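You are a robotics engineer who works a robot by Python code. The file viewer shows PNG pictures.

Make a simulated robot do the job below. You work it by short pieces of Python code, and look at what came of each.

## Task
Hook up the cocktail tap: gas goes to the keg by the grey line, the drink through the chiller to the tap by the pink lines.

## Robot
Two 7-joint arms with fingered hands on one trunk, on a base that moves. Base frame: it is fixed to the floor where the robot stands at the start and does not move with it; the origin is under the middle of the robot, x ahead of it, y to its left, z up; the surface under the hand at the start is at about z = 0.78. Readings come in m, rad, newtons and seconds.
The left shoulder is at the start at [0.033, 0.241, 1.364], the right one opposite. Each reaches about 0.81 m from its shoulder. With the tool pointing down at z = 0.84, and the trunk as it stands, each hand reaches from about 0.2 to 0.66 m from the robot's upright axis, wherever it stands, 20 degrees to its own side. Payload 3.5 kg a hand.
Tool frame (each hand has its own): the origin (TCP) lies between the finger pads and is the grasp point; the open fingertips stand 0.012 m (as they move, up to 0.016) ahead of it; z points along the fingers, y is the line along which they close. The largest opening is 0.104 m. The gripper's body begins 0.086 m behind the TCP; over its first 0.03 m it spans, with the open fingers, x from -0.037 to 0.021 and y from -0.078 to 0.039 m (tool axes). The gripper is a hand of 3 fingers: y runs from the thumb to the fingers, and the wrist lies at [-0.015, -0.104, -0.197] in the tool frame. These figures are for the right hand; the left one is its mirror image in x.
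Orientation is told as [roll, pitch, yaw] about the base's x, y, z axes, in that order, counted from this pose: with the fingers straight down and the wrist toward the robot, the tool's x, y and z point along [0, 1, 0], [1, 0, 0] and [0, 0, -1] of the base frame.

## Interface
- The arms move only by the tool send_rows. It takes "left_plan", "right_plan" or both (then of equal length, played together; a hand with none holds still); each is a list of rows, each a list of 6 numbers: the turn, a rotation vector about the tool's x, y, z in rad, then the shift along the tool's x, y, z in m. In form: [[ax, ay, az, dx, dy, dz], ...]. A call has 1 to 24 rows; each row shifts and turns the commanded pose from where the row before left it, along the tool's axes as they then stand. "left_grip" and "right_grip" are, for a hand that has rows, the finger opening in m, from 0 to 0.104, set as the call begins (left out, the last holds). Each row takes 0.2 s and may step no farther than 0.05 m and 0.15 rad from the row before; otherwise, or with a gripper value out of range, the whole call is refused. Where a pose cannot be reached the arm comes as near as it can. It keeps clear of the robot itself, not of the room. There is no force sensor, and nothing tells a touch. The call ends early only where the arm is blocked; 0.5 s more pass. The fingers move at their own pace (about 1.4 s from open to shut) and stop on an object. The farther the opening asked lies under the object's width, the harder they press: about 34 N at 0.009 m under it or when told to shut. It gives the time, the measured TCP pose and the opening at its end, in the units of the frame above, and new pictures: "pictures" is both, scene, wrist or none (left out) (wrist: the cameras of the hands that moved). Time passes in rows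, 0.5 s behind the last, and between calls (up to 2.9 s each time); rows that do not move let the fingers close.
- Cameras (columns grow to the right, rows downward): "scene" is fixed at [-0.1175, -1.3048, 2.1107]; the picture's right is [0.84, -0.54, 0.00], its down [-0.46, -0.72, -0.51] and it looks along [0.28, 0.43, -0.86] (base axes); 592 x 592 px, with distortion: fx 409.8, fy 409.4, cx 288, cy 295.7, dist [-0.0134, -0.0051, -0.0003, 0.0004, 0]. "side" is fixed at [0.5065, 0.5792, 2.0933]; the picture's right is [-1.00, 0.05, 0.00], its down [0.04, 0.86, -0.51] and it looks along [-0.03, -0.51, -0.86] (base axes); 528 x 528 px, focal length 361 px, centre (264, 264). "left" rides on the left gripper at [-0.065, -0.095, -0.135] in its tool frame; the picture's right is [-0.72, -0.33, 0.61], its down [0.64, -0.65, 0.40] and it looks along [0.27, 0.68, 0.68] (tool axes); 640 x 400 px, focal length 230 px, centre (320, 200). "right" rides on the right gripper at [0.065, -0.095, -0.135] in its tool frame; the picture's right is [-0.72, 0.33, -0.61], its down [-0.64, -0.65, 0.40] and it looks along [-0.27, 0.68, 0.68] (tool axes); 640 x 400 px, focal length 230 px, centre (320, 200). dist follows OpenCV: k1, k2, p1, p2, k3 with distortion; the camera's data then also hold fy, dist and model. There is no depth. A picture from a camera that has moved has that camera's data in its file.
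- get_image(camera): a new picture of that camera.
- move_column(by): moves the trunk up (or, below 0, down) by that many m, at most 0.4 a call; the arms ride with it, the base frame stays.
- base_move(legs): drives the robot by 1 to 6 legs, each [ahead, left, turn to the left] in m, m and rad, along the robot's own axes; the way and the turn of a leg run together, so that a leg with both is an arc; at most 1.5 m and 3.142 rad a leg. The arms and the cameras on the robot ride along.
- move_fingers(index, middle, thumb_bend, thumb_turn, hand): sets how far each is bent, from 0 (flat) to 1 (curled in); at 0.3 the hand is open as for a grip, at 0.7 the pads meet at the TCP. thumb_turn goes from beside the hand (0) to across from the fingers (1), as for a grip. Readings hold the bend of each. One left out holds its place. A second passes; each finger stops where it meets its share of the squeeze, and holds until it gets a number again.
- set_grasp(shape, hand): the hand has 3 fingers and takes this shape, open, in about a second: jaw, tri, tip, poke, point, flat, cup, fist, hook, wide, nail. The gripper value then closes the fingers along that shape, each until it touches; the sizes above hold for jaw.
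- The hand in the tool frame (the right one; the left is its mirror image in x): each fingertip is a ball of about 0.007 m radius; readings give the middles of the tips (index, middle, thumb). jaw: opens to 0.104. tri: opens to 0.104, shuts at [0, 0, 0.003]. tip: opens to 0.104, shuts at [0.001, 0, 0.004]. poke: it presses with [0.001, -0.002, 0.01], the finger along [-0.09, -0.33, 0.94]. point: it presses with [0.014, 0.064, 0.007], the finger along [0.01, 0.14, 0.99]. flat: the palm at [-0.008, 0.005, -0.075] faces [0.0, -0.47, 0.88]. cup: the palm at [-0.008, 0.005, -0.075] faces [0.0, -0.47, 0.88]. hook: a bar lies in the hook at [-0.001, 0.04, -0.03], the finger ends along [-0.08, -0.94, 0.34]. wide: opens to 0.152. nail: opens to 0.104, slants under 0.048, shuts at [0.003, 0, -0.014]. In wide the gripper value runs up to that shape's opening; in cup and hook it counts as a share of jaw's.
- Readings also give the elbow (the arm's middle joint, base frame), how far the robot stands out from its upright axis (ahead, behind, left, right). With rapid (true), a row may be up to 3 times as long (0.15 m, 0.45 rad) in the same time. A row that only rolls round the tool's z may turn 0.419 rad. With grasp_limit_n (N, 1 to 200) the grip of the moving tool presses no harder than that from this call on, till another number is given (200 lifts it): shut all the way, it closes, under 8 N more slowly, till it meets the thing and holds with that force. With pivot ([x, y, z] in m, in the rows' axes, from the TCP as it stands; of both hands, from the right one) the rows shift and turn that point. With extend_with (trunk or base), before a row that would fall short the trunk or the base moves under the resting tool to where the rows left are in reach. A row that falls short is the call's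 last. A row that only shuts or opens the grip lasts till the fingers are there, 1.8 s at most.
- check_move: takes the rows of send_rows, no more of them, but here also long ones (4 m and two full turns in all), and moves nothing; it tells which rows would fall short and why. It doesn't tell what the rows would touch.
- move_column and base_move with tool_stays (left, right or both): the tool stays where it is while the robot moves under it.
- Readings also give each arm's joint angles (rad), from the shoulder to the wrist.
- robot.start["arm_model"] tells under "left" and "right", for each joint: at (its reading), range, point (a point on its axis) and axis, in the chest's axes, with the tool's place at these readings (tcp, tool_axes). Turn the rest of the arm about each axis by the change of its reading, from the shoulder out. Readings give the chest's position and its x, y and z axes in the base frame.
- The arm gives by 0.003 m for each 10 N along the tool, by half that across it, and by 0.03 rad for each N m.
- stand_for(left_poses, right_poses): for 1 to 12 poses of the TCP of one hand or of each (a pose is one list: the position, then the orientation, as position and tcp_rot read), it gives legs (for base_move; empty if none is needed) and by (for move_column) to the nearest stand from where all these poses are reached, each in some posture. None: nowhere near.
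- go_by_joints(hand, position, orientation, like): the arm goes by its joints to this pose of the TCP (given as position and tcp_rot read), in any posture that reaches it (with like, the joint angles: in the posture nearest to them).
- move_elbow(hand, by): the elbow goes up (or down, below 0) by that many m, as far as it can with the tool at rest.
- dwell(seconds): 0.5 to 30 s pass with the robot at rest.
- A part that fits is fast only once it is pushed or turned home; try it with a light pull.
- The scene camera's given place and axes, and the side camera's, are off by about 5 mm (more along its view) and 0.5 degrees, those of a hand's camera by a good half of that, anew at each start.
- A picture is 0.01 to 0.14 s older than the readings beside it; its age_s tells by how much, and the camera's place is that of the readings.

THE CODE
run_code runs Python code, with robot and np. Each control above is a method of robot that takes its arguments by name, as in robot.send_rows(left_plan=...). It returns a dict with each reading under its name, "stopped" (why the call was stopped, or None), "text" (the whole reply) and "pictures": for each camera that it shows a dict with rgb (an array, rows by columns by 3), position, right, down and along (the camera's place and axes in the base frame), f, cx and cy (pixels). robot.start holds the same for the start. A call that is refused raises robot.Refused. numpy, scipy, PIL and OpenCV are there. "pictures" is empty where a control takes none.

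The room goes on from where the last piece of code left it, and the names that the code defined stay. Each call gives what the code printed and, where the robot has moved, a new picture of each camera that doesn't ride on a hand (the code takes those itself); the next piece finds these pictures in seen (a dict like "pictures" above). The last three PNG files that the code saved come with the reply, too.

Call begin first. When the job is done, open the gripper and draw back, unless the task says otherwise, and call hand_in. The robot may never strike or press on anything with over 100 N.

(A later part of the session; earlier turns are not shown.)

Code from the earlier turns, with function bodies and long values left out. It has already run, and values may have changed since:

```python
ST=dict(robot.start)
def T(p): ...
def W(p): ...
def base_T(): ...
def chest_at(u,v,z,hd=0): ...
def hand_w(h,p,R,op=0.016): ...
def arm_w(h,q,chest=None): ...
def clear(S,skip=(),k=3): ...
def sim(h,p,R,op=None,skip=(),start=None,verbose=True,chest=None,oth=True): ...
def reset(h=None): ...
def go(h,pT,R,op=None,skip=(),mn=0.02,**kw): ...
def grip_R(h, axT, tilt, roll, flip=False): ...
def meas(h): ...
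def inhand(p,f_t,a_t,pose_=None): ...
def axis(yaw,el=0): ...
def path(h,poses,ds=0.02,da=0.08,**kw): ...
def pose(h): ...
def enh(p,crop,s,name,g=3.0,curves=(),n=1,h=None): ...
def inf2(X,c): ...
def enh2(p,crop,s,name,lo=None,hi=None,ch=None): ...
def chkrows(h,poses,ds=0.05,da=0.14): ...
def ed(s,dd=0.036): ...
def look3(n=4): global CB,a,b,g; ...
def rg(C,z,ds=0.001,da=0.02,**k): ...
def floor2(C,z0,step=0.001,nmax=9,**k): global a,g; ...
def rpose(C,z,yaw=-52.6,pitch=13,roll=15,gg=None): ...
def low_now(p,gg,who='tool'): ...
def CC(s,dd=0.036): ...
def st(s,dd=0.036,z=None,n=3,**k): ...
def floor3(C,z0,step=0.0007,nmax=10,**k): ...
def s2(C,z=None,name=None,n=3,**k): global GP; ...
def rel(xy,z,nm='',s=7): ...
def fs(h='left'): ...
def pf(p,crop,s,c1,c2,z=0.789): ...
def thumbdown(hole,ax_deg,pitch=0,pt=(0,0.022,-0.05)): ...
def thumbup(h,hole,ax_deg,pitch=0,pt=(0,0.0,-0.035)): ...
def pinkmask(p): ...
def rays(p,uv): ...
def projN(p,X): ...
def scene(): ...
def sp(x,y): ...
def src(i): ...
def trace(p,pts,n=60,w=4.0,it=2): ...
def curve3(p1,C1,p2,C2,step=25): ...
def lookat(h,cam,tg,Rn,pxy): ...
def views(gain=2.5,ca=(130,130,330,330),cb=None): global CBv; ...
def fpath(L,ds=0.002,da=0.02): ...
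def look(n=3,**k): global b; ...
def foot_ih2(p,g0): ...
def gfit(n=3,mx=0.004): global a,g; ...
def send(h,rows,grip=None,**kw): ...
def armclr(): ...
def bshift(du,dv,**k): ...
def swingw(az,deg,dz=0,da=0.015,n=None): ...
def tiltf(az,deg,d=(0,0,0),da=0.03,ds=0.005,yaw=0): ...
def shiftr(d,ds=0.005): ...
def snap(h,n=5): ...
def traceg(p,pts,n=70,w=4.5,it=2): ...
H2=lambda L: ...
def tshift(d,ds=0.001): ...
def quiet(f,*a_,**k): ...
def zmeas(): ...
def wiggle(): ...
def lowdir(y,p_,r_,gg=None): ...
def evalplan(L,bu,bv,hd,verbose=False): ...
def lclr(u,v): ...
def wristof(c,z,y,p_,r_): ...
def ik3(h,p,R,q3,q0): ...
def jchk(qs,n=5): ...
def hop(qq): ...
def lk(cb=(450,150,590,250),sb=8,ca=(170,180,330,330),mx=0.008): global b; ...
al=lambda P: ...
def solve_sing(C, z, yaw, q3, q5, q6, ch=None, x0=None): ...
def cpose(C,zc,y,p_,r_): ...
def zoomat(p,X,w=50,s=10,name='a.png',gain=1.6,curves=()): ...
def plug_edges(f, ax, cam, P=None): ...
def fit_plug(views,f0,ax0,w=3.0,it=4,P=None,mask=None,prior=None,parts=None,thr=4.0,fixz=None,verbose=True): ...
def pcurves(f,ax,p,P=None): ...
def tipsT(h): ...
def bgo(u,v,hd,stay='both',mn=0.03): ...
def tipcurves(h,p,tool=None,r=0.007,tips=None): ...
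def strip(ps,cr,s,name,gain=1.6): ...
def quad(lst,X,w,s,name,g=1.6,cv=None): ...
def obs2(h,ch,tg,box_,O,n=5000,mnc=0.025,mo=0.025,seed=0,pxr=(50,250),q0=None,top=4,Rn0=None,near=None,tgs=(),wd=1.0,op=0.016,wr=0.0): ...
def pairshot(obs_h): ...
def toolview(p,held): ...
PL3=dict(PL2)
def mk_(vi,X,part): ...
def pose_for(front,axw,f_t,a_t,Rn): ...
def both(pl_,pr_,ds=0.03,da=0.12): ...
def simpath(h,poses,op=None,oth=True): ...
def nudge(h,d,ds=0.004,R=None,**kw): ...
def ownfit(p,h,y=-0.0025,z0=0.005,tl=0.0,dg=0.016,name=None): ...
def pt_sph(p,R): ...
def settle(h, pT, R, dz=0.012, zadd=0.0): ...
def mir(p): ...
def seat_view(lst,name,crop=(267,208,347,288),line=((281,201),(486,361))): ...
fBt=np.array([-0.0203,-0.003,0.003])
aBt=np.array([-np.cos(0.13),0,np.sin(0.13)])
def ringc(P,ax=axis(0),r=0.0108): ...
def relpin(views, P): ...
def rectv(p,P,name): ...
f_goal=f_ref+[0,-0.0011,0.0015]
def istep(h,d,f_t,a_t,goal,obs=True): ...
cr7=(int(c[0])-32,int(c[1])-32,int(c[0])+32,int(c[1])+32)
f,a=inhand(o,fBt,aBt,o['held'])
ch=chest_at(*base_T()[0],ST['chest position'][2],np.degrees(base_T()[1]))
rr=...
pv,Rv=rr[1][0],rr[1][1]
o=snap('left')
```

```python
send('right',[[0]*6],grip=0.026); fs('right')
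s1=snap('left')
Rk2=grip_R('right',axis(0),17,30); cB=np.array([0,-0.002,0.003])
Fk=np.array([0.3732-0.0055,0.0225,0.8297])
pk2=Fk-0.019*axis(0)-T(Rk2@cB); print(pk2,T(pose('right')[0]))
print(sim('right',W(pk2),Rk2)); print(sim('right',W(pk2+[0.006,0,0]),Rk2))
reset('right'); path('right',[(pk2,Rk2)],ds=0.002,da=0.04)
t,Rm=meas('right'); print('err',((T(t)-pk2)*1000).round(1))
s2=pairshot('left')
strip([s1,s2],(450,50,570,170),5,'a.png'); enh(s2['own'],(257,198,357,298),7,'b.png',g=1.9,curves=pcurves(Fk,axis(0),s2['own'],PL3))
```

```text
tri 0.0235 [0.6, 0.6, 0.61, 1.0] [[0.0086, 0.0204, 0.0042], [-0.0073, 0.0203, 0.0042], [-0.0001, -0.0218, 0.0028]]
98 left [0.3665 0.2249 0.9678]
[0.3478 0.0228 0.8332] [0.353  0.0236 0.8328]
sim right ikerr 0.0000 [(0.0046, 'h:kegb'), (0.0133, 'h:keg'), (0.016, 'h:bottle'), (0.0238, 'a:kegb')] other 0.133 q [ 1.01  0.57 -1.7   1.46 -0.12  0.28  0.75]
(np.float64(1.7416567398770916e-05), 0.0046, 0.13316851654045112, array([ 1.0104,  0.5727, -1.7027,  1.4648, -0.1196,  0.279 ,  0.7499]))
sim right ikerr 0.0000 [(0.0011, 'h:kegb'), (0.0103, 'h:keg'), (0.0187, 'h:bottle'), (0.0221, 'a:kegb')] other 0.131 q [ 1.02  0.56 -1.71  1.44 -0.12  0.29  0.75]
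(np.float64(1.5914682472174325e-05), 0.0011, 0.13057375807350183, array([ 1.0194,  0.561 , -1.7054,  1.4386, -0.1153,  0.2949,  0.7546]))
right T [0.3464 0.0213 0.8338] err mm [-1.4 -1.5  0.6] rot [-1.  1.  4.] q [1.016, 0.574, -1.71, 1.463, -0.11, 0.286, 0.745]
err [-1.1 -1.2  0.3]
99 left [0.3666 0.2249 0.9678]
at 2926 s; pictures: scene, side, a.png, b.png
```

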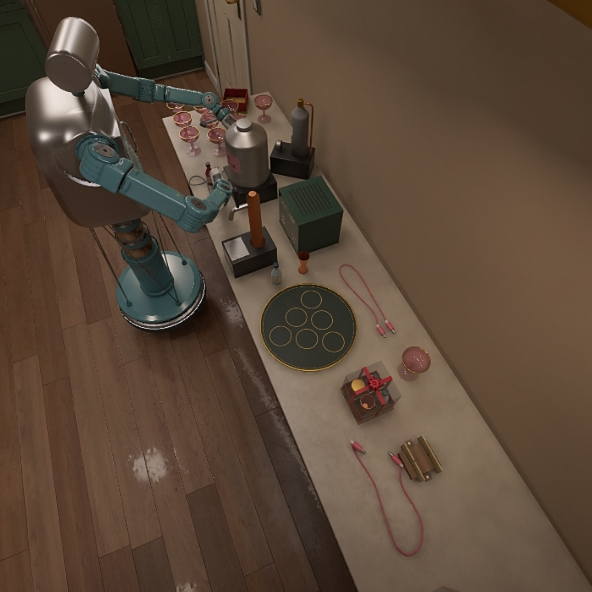

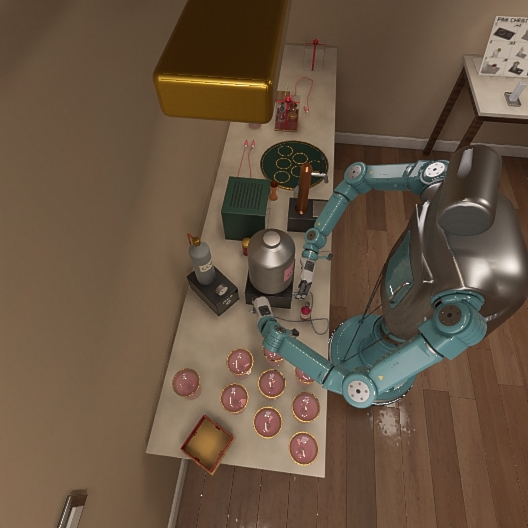

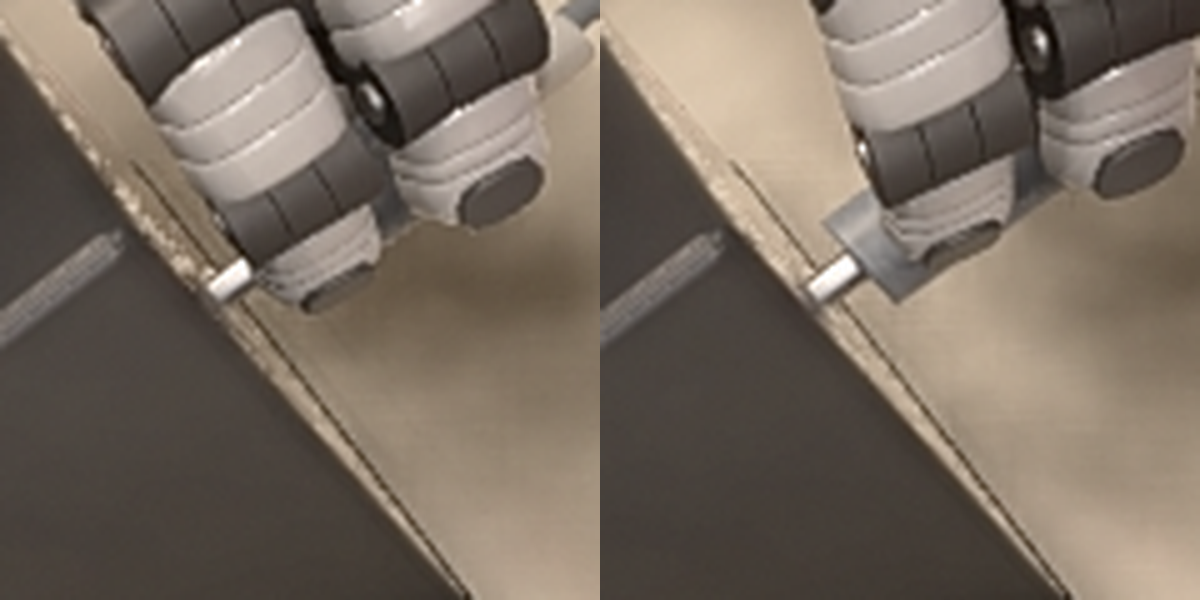

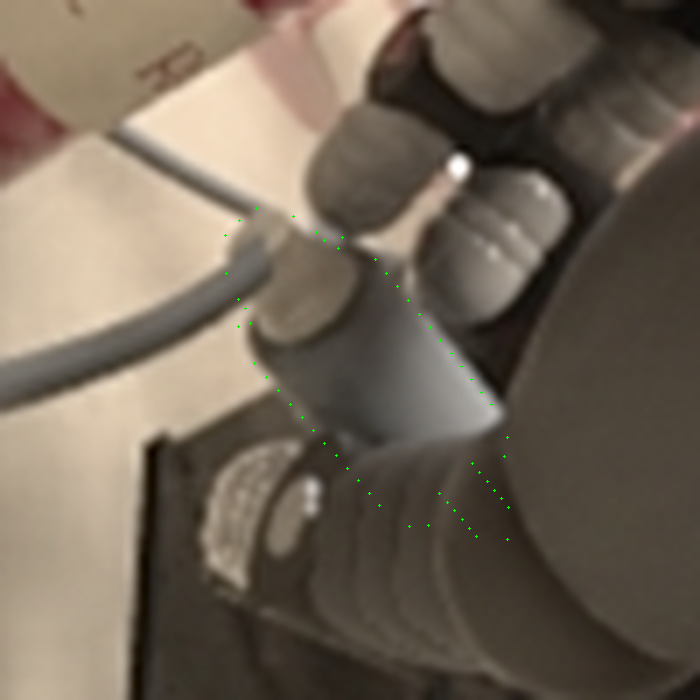

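```python
nudge('right',[0.001,0.001,0])
send('right',[[0]*6],grip=0.0,grasp_limit_n=6); send('right',[[0]*6],grip=0.0,grasp_limit_n=15); fs('right')
sq=[pairshot('left')]; print(T(sq[0]['held'][0]))
for k in range(3):
    nudge('right',[0.003,0,0],ds=0.001); sq.append(pairshot('left')); print(T(sq[-1]['held'][0]),ST['right_opening'],ST['right_fingertips'])
strip(sq,(470,70,540,140),8,'a.png'); seat_view([o['own'] for o in sq],'b.png')
```

```text
right T [0.3477 0.0228 0.8336] err mm [-1.1 -1.   0.4] rot [-1.  3.  5.] q [1.016, 0.569, -1.71, 1.459, -0.11, 0.288, 0.747]
tri 0.0105 [0.65, 0.66, 0.66, 1.0] [[0.0086, 0.0125, 0.0041], [-0.0089, 0.013, 0.004], [0.0007, -0.0147, 0.0029]]
100 left [0.3666 0.2248 0.9678]
[0.347  0.0234 0.8328]
right T [0.3483 0.0235 0.8325] err mm [-3.5 -0.3 -0.7] rot [2. 5. 8.] q [1.018, 0.564, -1.712, 1.449, -0.11, 0.295, 0.749]
101 left [0.3662 0.2247 0.968 ]
[0.3484 0.0231 0.8327] 0.0111 [[0.0083, 0.0116, 0.0046], [-0.0088, 0.0119, 0.0036], [0.0007, -0.0147, 0.0029]]
right T [0.3498 0.0221 0.8329] err mm [-5.  -1.7 -0.3] rot [ 2. 10. 11.] q [1.023, 0.56, -1.717, 1.44, -0.108, 0.302, 0.756]
102 left [0.3659 0.2247 0.9682]
[0.3494 0.0229 0.8326] 0.0113 [[0.0092, 0.0121, 0.0034], [-0.0088, 0.0119, 0.0036], [0.0015, -0.0136, 0.0022]]
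right T [0.3501 0.0236 0.8326] err mm [-7.7 -0.2 -0.6] rot [ 3. 14. 13.] q [1.026, 0.553, -1.719, 1.428, -0.108, 0.312, 0.759]
103 left [0.3654 0.2254 0.9693]
[0.3501 0.0235 0.832 ] 0.0113 [[0.0092, 0.0121, 0.0034], [-0.0088, 0.0119, 0.0036], [0.0015, -0.0136, 0.0022]]
at 2934 s; pictures: scene, side, a.png, b.png
```

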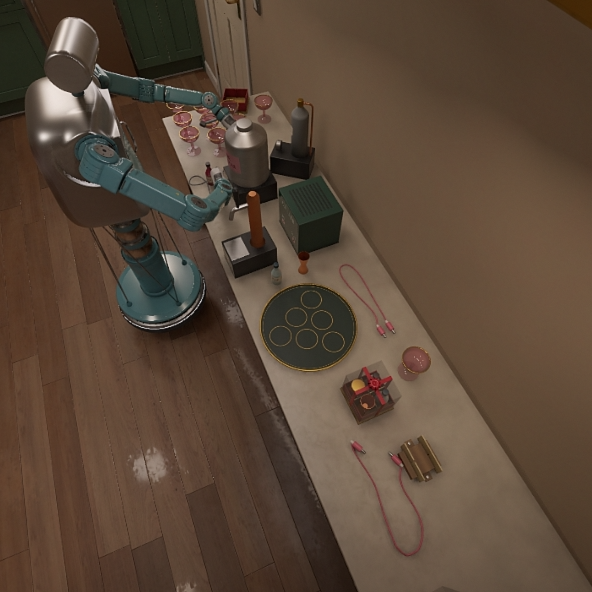

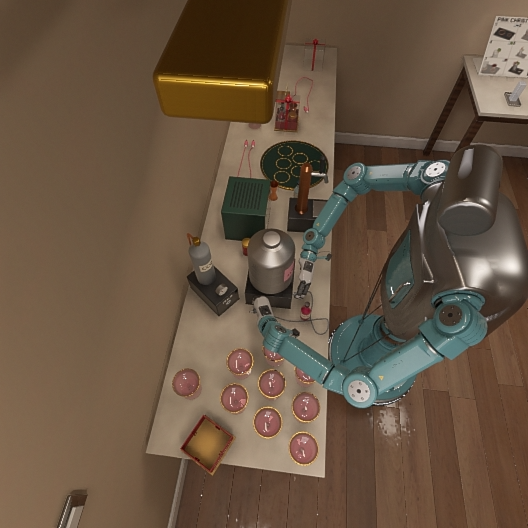

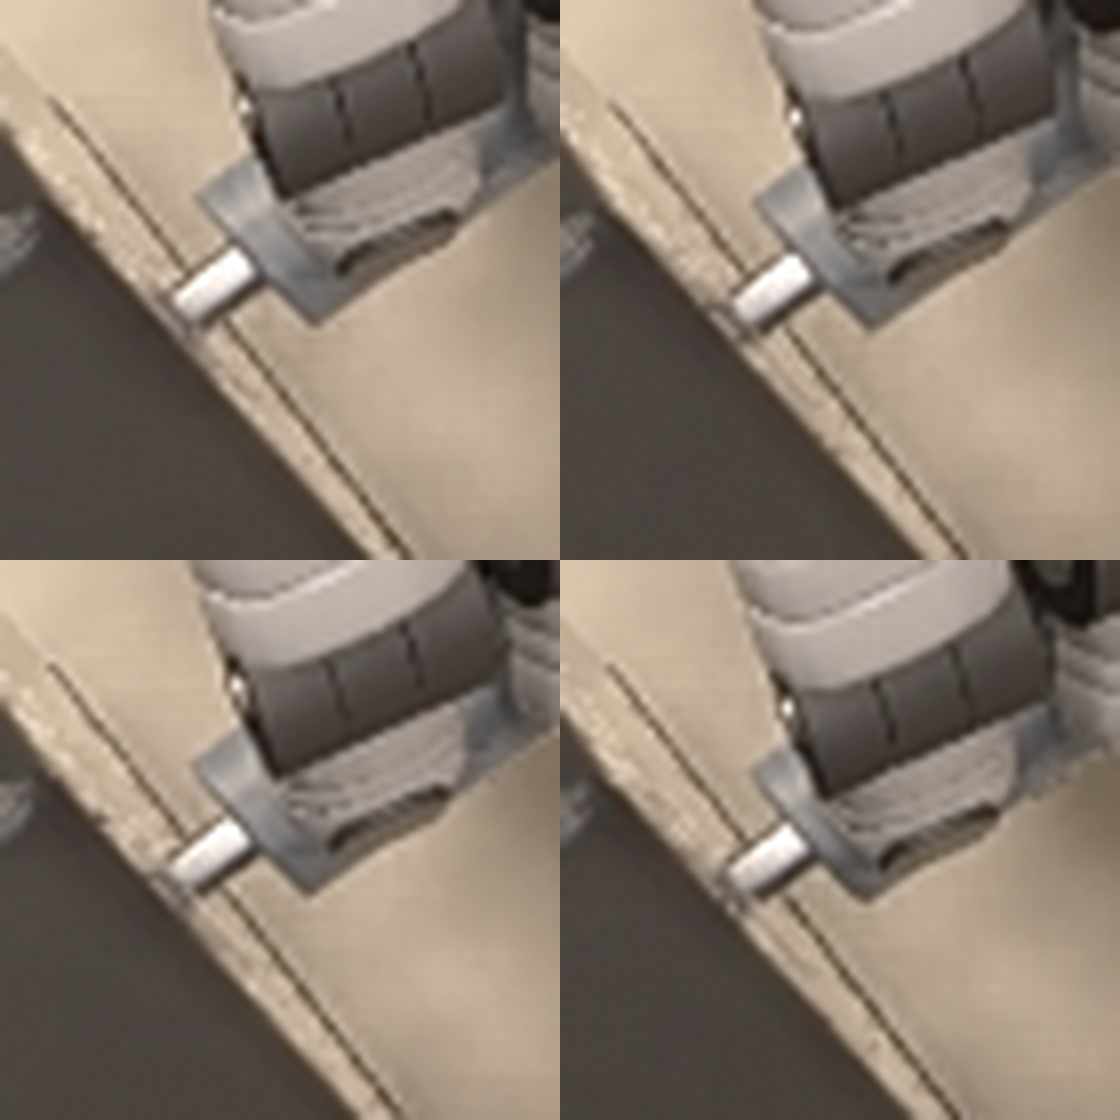

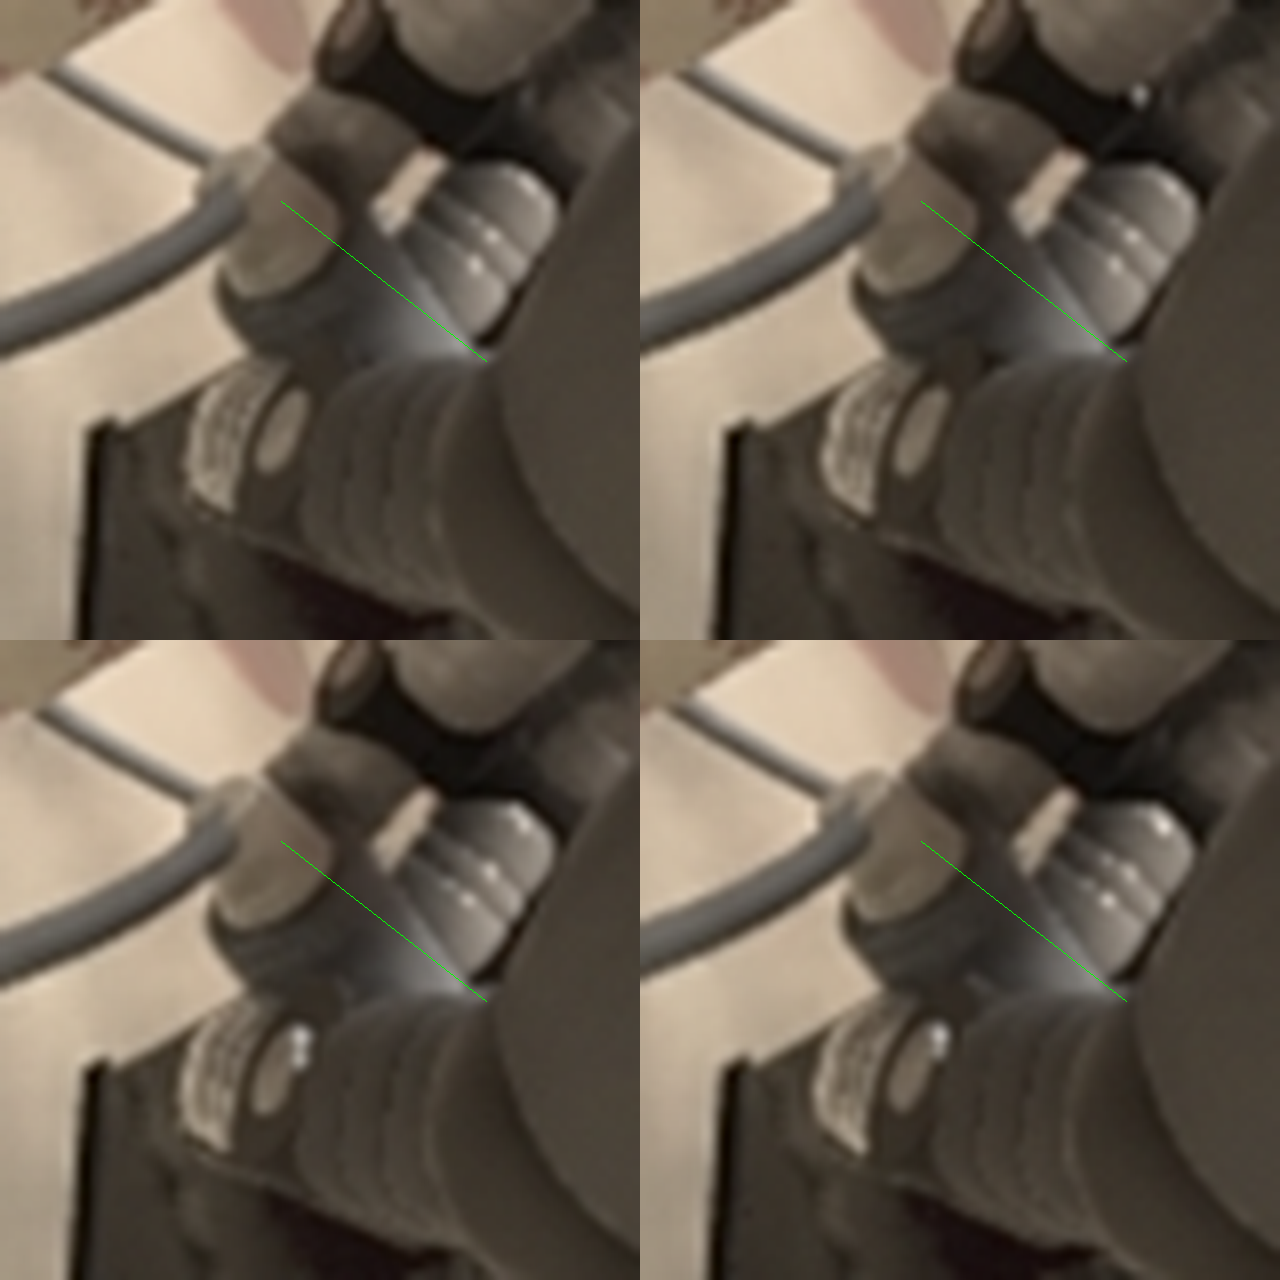

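```python
sq=[sq[-1]]
nudge('right',[-0.0085,0,0],ds=0.003); sq.append(pairshot('left')); print(T(sq[-1]['held'][0]))
for k in range(2):
    nudge('right',[-0.0022,0,0],ds=0.001); sq.append(pairshot('left')); print(T(sq[-1]['held'][0]),ST['right_opening'],ST['right_fingertips'])
strip(sq,(470,70,540,140),8,'a.png'); seat_view([o['own'] for o in sq],'b.png')
```

```text
right T [0.3476 0.0237 0.8327] err mm [-1.7 -0.1 -0.5] rot [0. 3. 5.] q [1.018, 0.567, -1.712, 1.456, -0.11, 0.288, 0.749]
104 left [0.3653 0.2262 0.9688]
[0.3476 0.0233 0.8324]
right T [0.3472 0.0237 0.8326] err mm [ 0.1 -0.1 -0.6] rot [0. 2. 4.] q [1.014, 0.569, -1.709, 1.461, -0.11, 0.283, 0.745]
105 left [0.3657 0.2259 0.9687]
[0.3471 0.0235 0.8323] 0.0113 [[0.0078, 0.0127, 0.0044], [-0.0095, 0.0129, 0.0044], [-0.0008, -0.0138, 0.0028]]
right T [0.3472 0.0251 0.832 ] err mm [ 2.3  1.3 -1.2] rot [-3.  3. -4.] q [1.011, 0.572, -1.707, 1.468, -0.11, 0.272, 0.745]
106 left [0.3659 0.2261 0.9686]
[0.3463 0.0232 0.8323] 0.0113 [[0.0078, 0.0127, 0.0044], [-0.0095, 0.0129, 0.0044], [-0.0021, -0.0139, 0.0029]]
at 2937 s; pictures: scene, side, a.png, b.png
```

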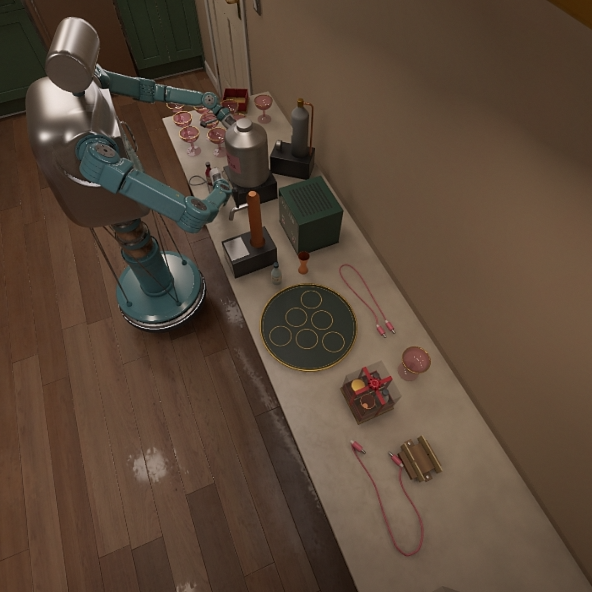

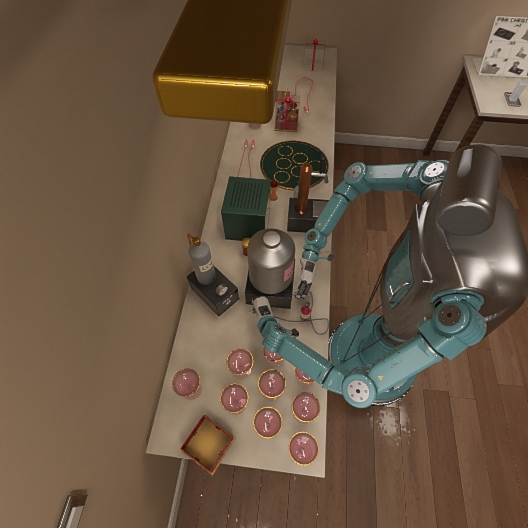

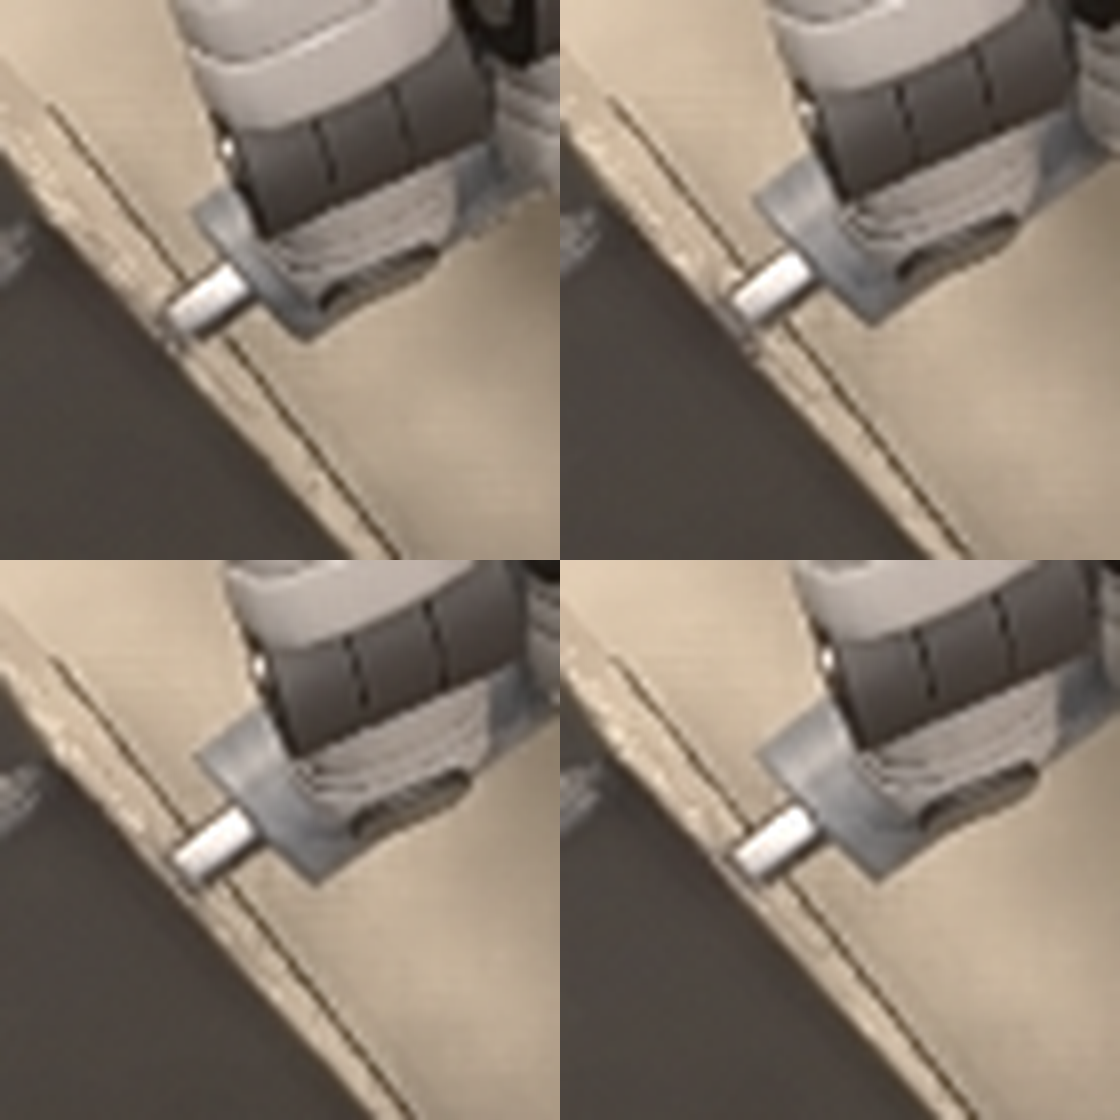

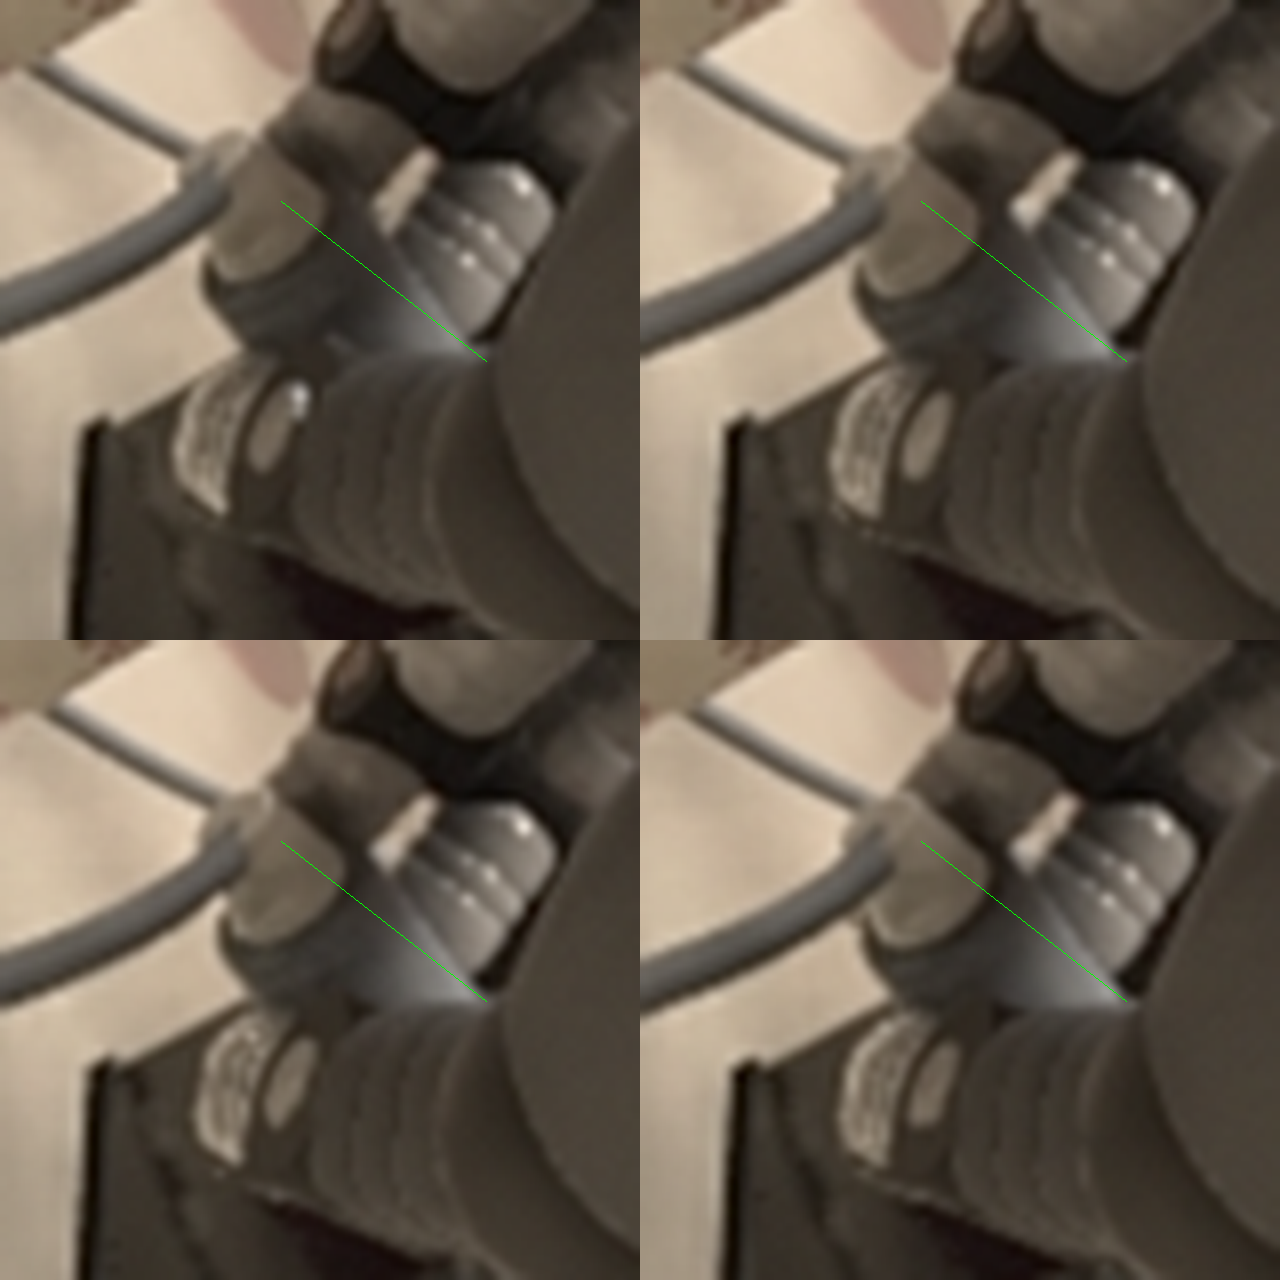

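```python
sq=[sq[-1]]
for k in range(3):
    nudge('right',[-0.0015,0,0],ds=0.001); sq.append(pairshot('left')); print(T(sq[-1]['held'][0]),ST['right_opening'],ST['right_fingertips'])
strip(sq,(470,70,540,140),8,'a.png'); seat_view([o['own'] for o in sq],'b.png')
```

```text
right T [0.3457 0.0228 0.8328] err mm [ 2.2 -1.  -0.4] rot [-3.  3. -4.] q [1.009, 0.572, -1.707, 1.471, -0.11, 0.269, 0.744]
107 left [0.3658 0.2244 0.969 ]
[0.3461 0.023  0.8324] 0.0115 [[0.0072, 0.0117, 0.003], [-0.0095, 0.0129, 0.0044], [-0.0021, -0.0139, 0.0029]]
right T [0.3454 0.0226 0.8327] err mm [ 3.5 -1.2 -0.5] rot [-3.  1. -5.] q [1.009, 0.576, -1.705, 1.477, -0.112, 0.267, 0.742]
108 left [0.3659 0.2244 0.969 ]
[0.3454 0.0228 0.8326] 0.0098 [[0.0092, 0.0118, 0.0037], [-0.0081, 0.013, 0.0051], [-0.0021, -0.0139, 0.0029]]
right T [0.3441 0.0226 0.8332] err mm [ 3.7 -1.2  0. ] rot [ 0.  2. -1.] q [1.005, 0.578, -1.703, 1.482, -0.112, 0.265, 0.74]
109 left [0.3657 0.2244 0.969 ]
[0.3438 0.0232 0.833 ] 0.0092 [[0.0092, 0.0118, 0.0037], [-0.0081, 0.013, 0.0051], [-0.0009, -0.0141, 0.003]]
at 2941 s; pictures: scene, side, a.png, b.png
```

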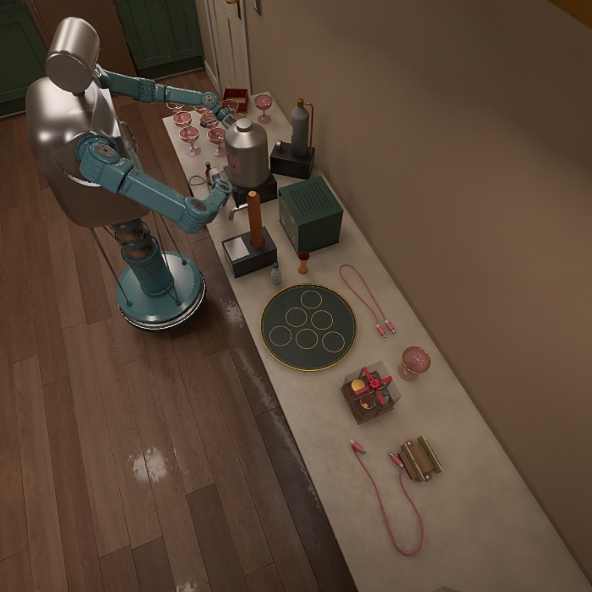

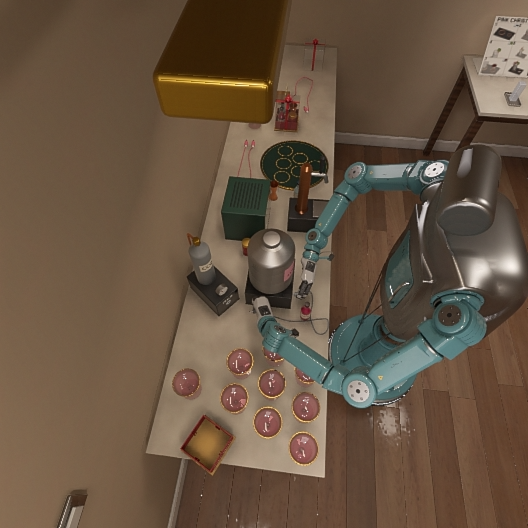

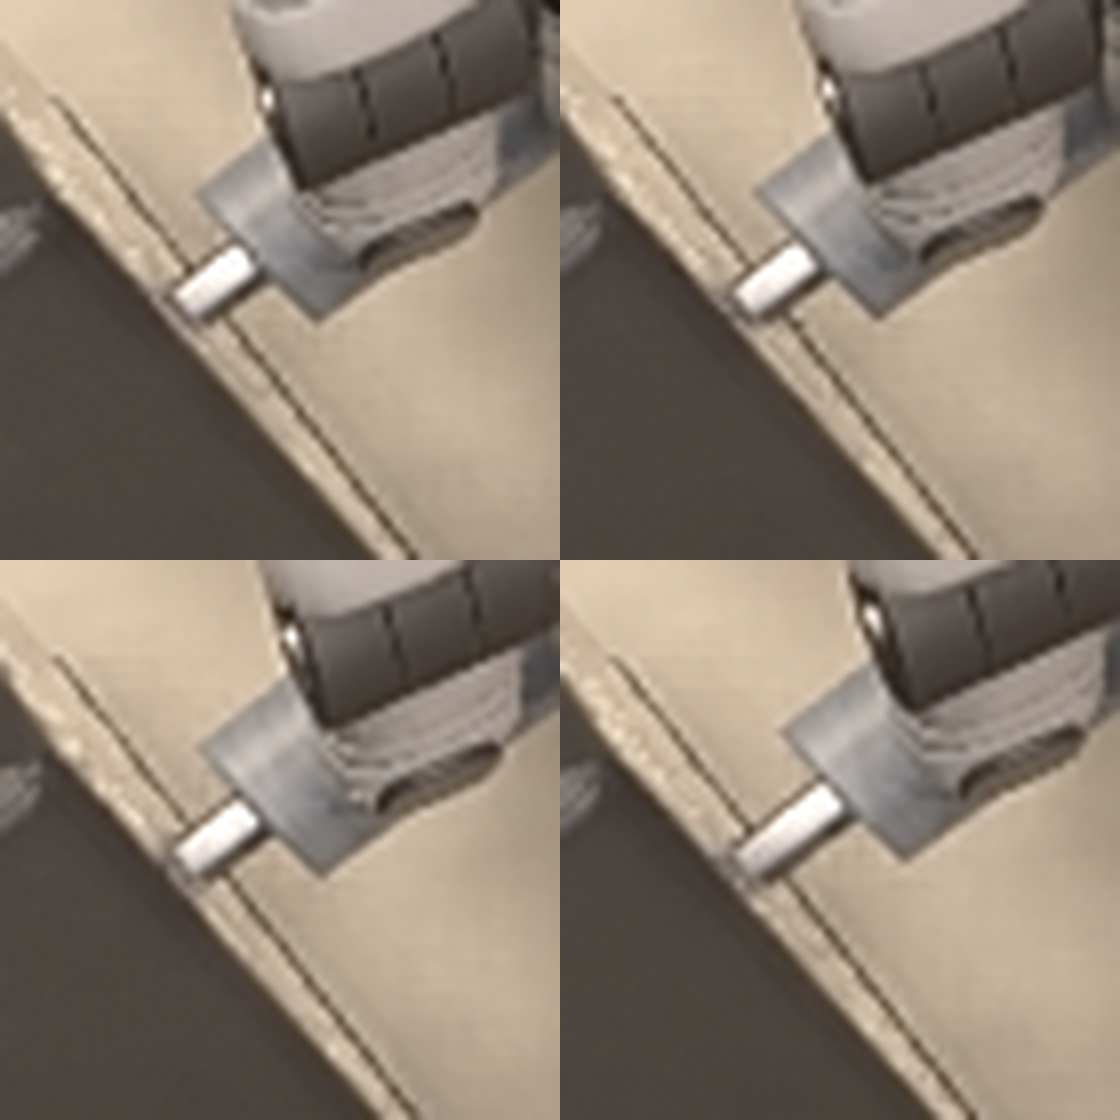

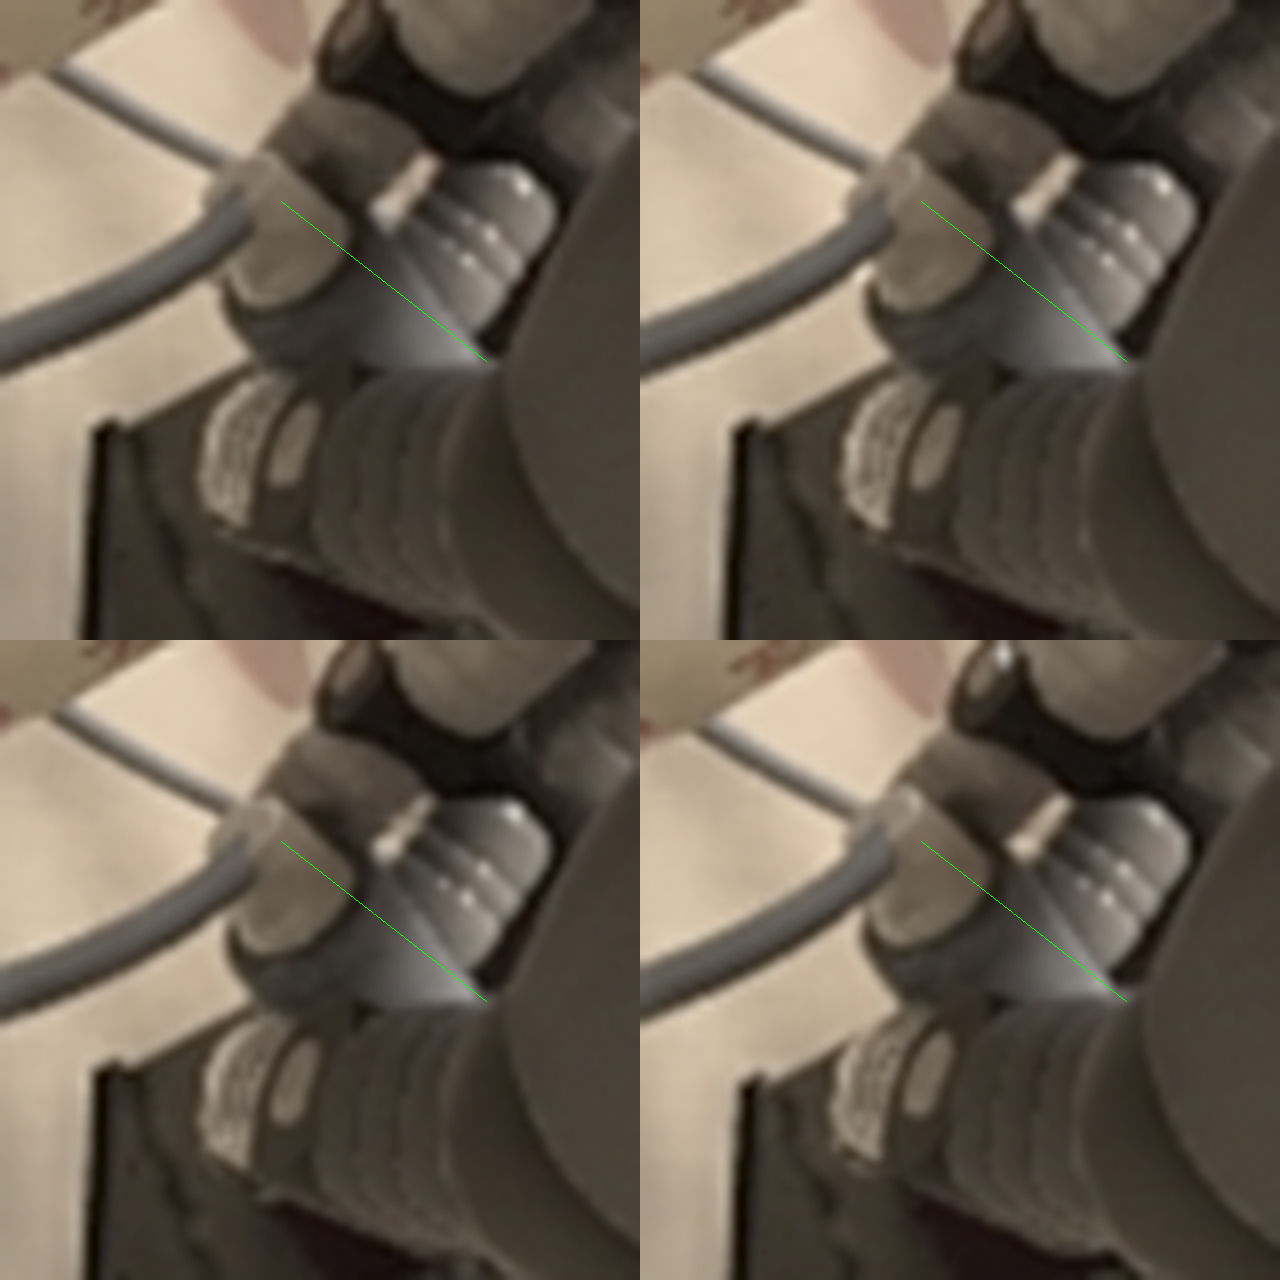

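```python
send('right',[[0]*6],grip=0.0,grasp_limit_n=22)
nudge('right',[0.0105,0,0],ds=0.002); sq=[pairshot('left')]; print(T(sq[-1]['held'][0]))
for k in range(3):
    nudge('right',[0.0025,0,0],ds=0.001); sq.append(pairshot('left')); print(T(sq[-1]['held'][0]),ST['right_opening'],ST['right_fingertips'])
strip(sq,(470,70,540,140),8,'a.png'); seat_view([o['own'] for o in sq],'b.png')
```

```text
right T [0.3457 0.0241 0.8337] err mm [-5.2  0.4  0.5] rot [3. 8. 9.] q [1.018, 0.565, -1.714, 1.456, -0.108, 0.29, 0.75]
110 left [0.3649 0.2253 0.9681]
[0.3457 0.0246 0.8337]
right T [0.346  0.0247 0.8339] err mm [-7.4  0.9  0.7] rot [ 2. 10. 10.] q [1.021, 0.562, -1.717, 1.452, -0.108, 0.295, 0.756]
111 left [0.3646 0.2252 0.9683]
[0.3463 0.0251 0.8341] 0.0097 [[0.009, 0.013, 0.0034], [-0.0093, 0.0135, 0.0041], [0.001, -0.0126, 0.0028]]
right T [0.3462 0.0247 0.8321] err mm [-9.7  0.9 -1.1] rot [ 3. 12. 13.] q [1.023, 0.559, -1.717, 1.443, -0.108, 0.302, 0.757]
112 left [0.3644 0.2252 0.9684]
[0.3468 0.0246 0.8323] 0.0098 [[0.0086, 0.0132, 0.004], [-0.0087, 0.0127, 0.0029], [0.001, -0.0126, 0.0028]]
right T [0.349  0.0249 0.8316] err mm [-9.4  1.1 -1.6] rot [ 3. 13. 10.] q [1.025, 0.553, -1.719, 1.433, -0.106, 0.307, 0.761]
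113 left [0.3644 0.2248 0.9692]
[0.3484 0.0248 0.8321] 0.0097 [[0.0089, 0.0123, 0.0038], [-0.0085, 0.0114, 0.0035], [0.001, -0.0126, 0.0028]]
at 2948 s; pictures: scene, side, a.png, b.png
```

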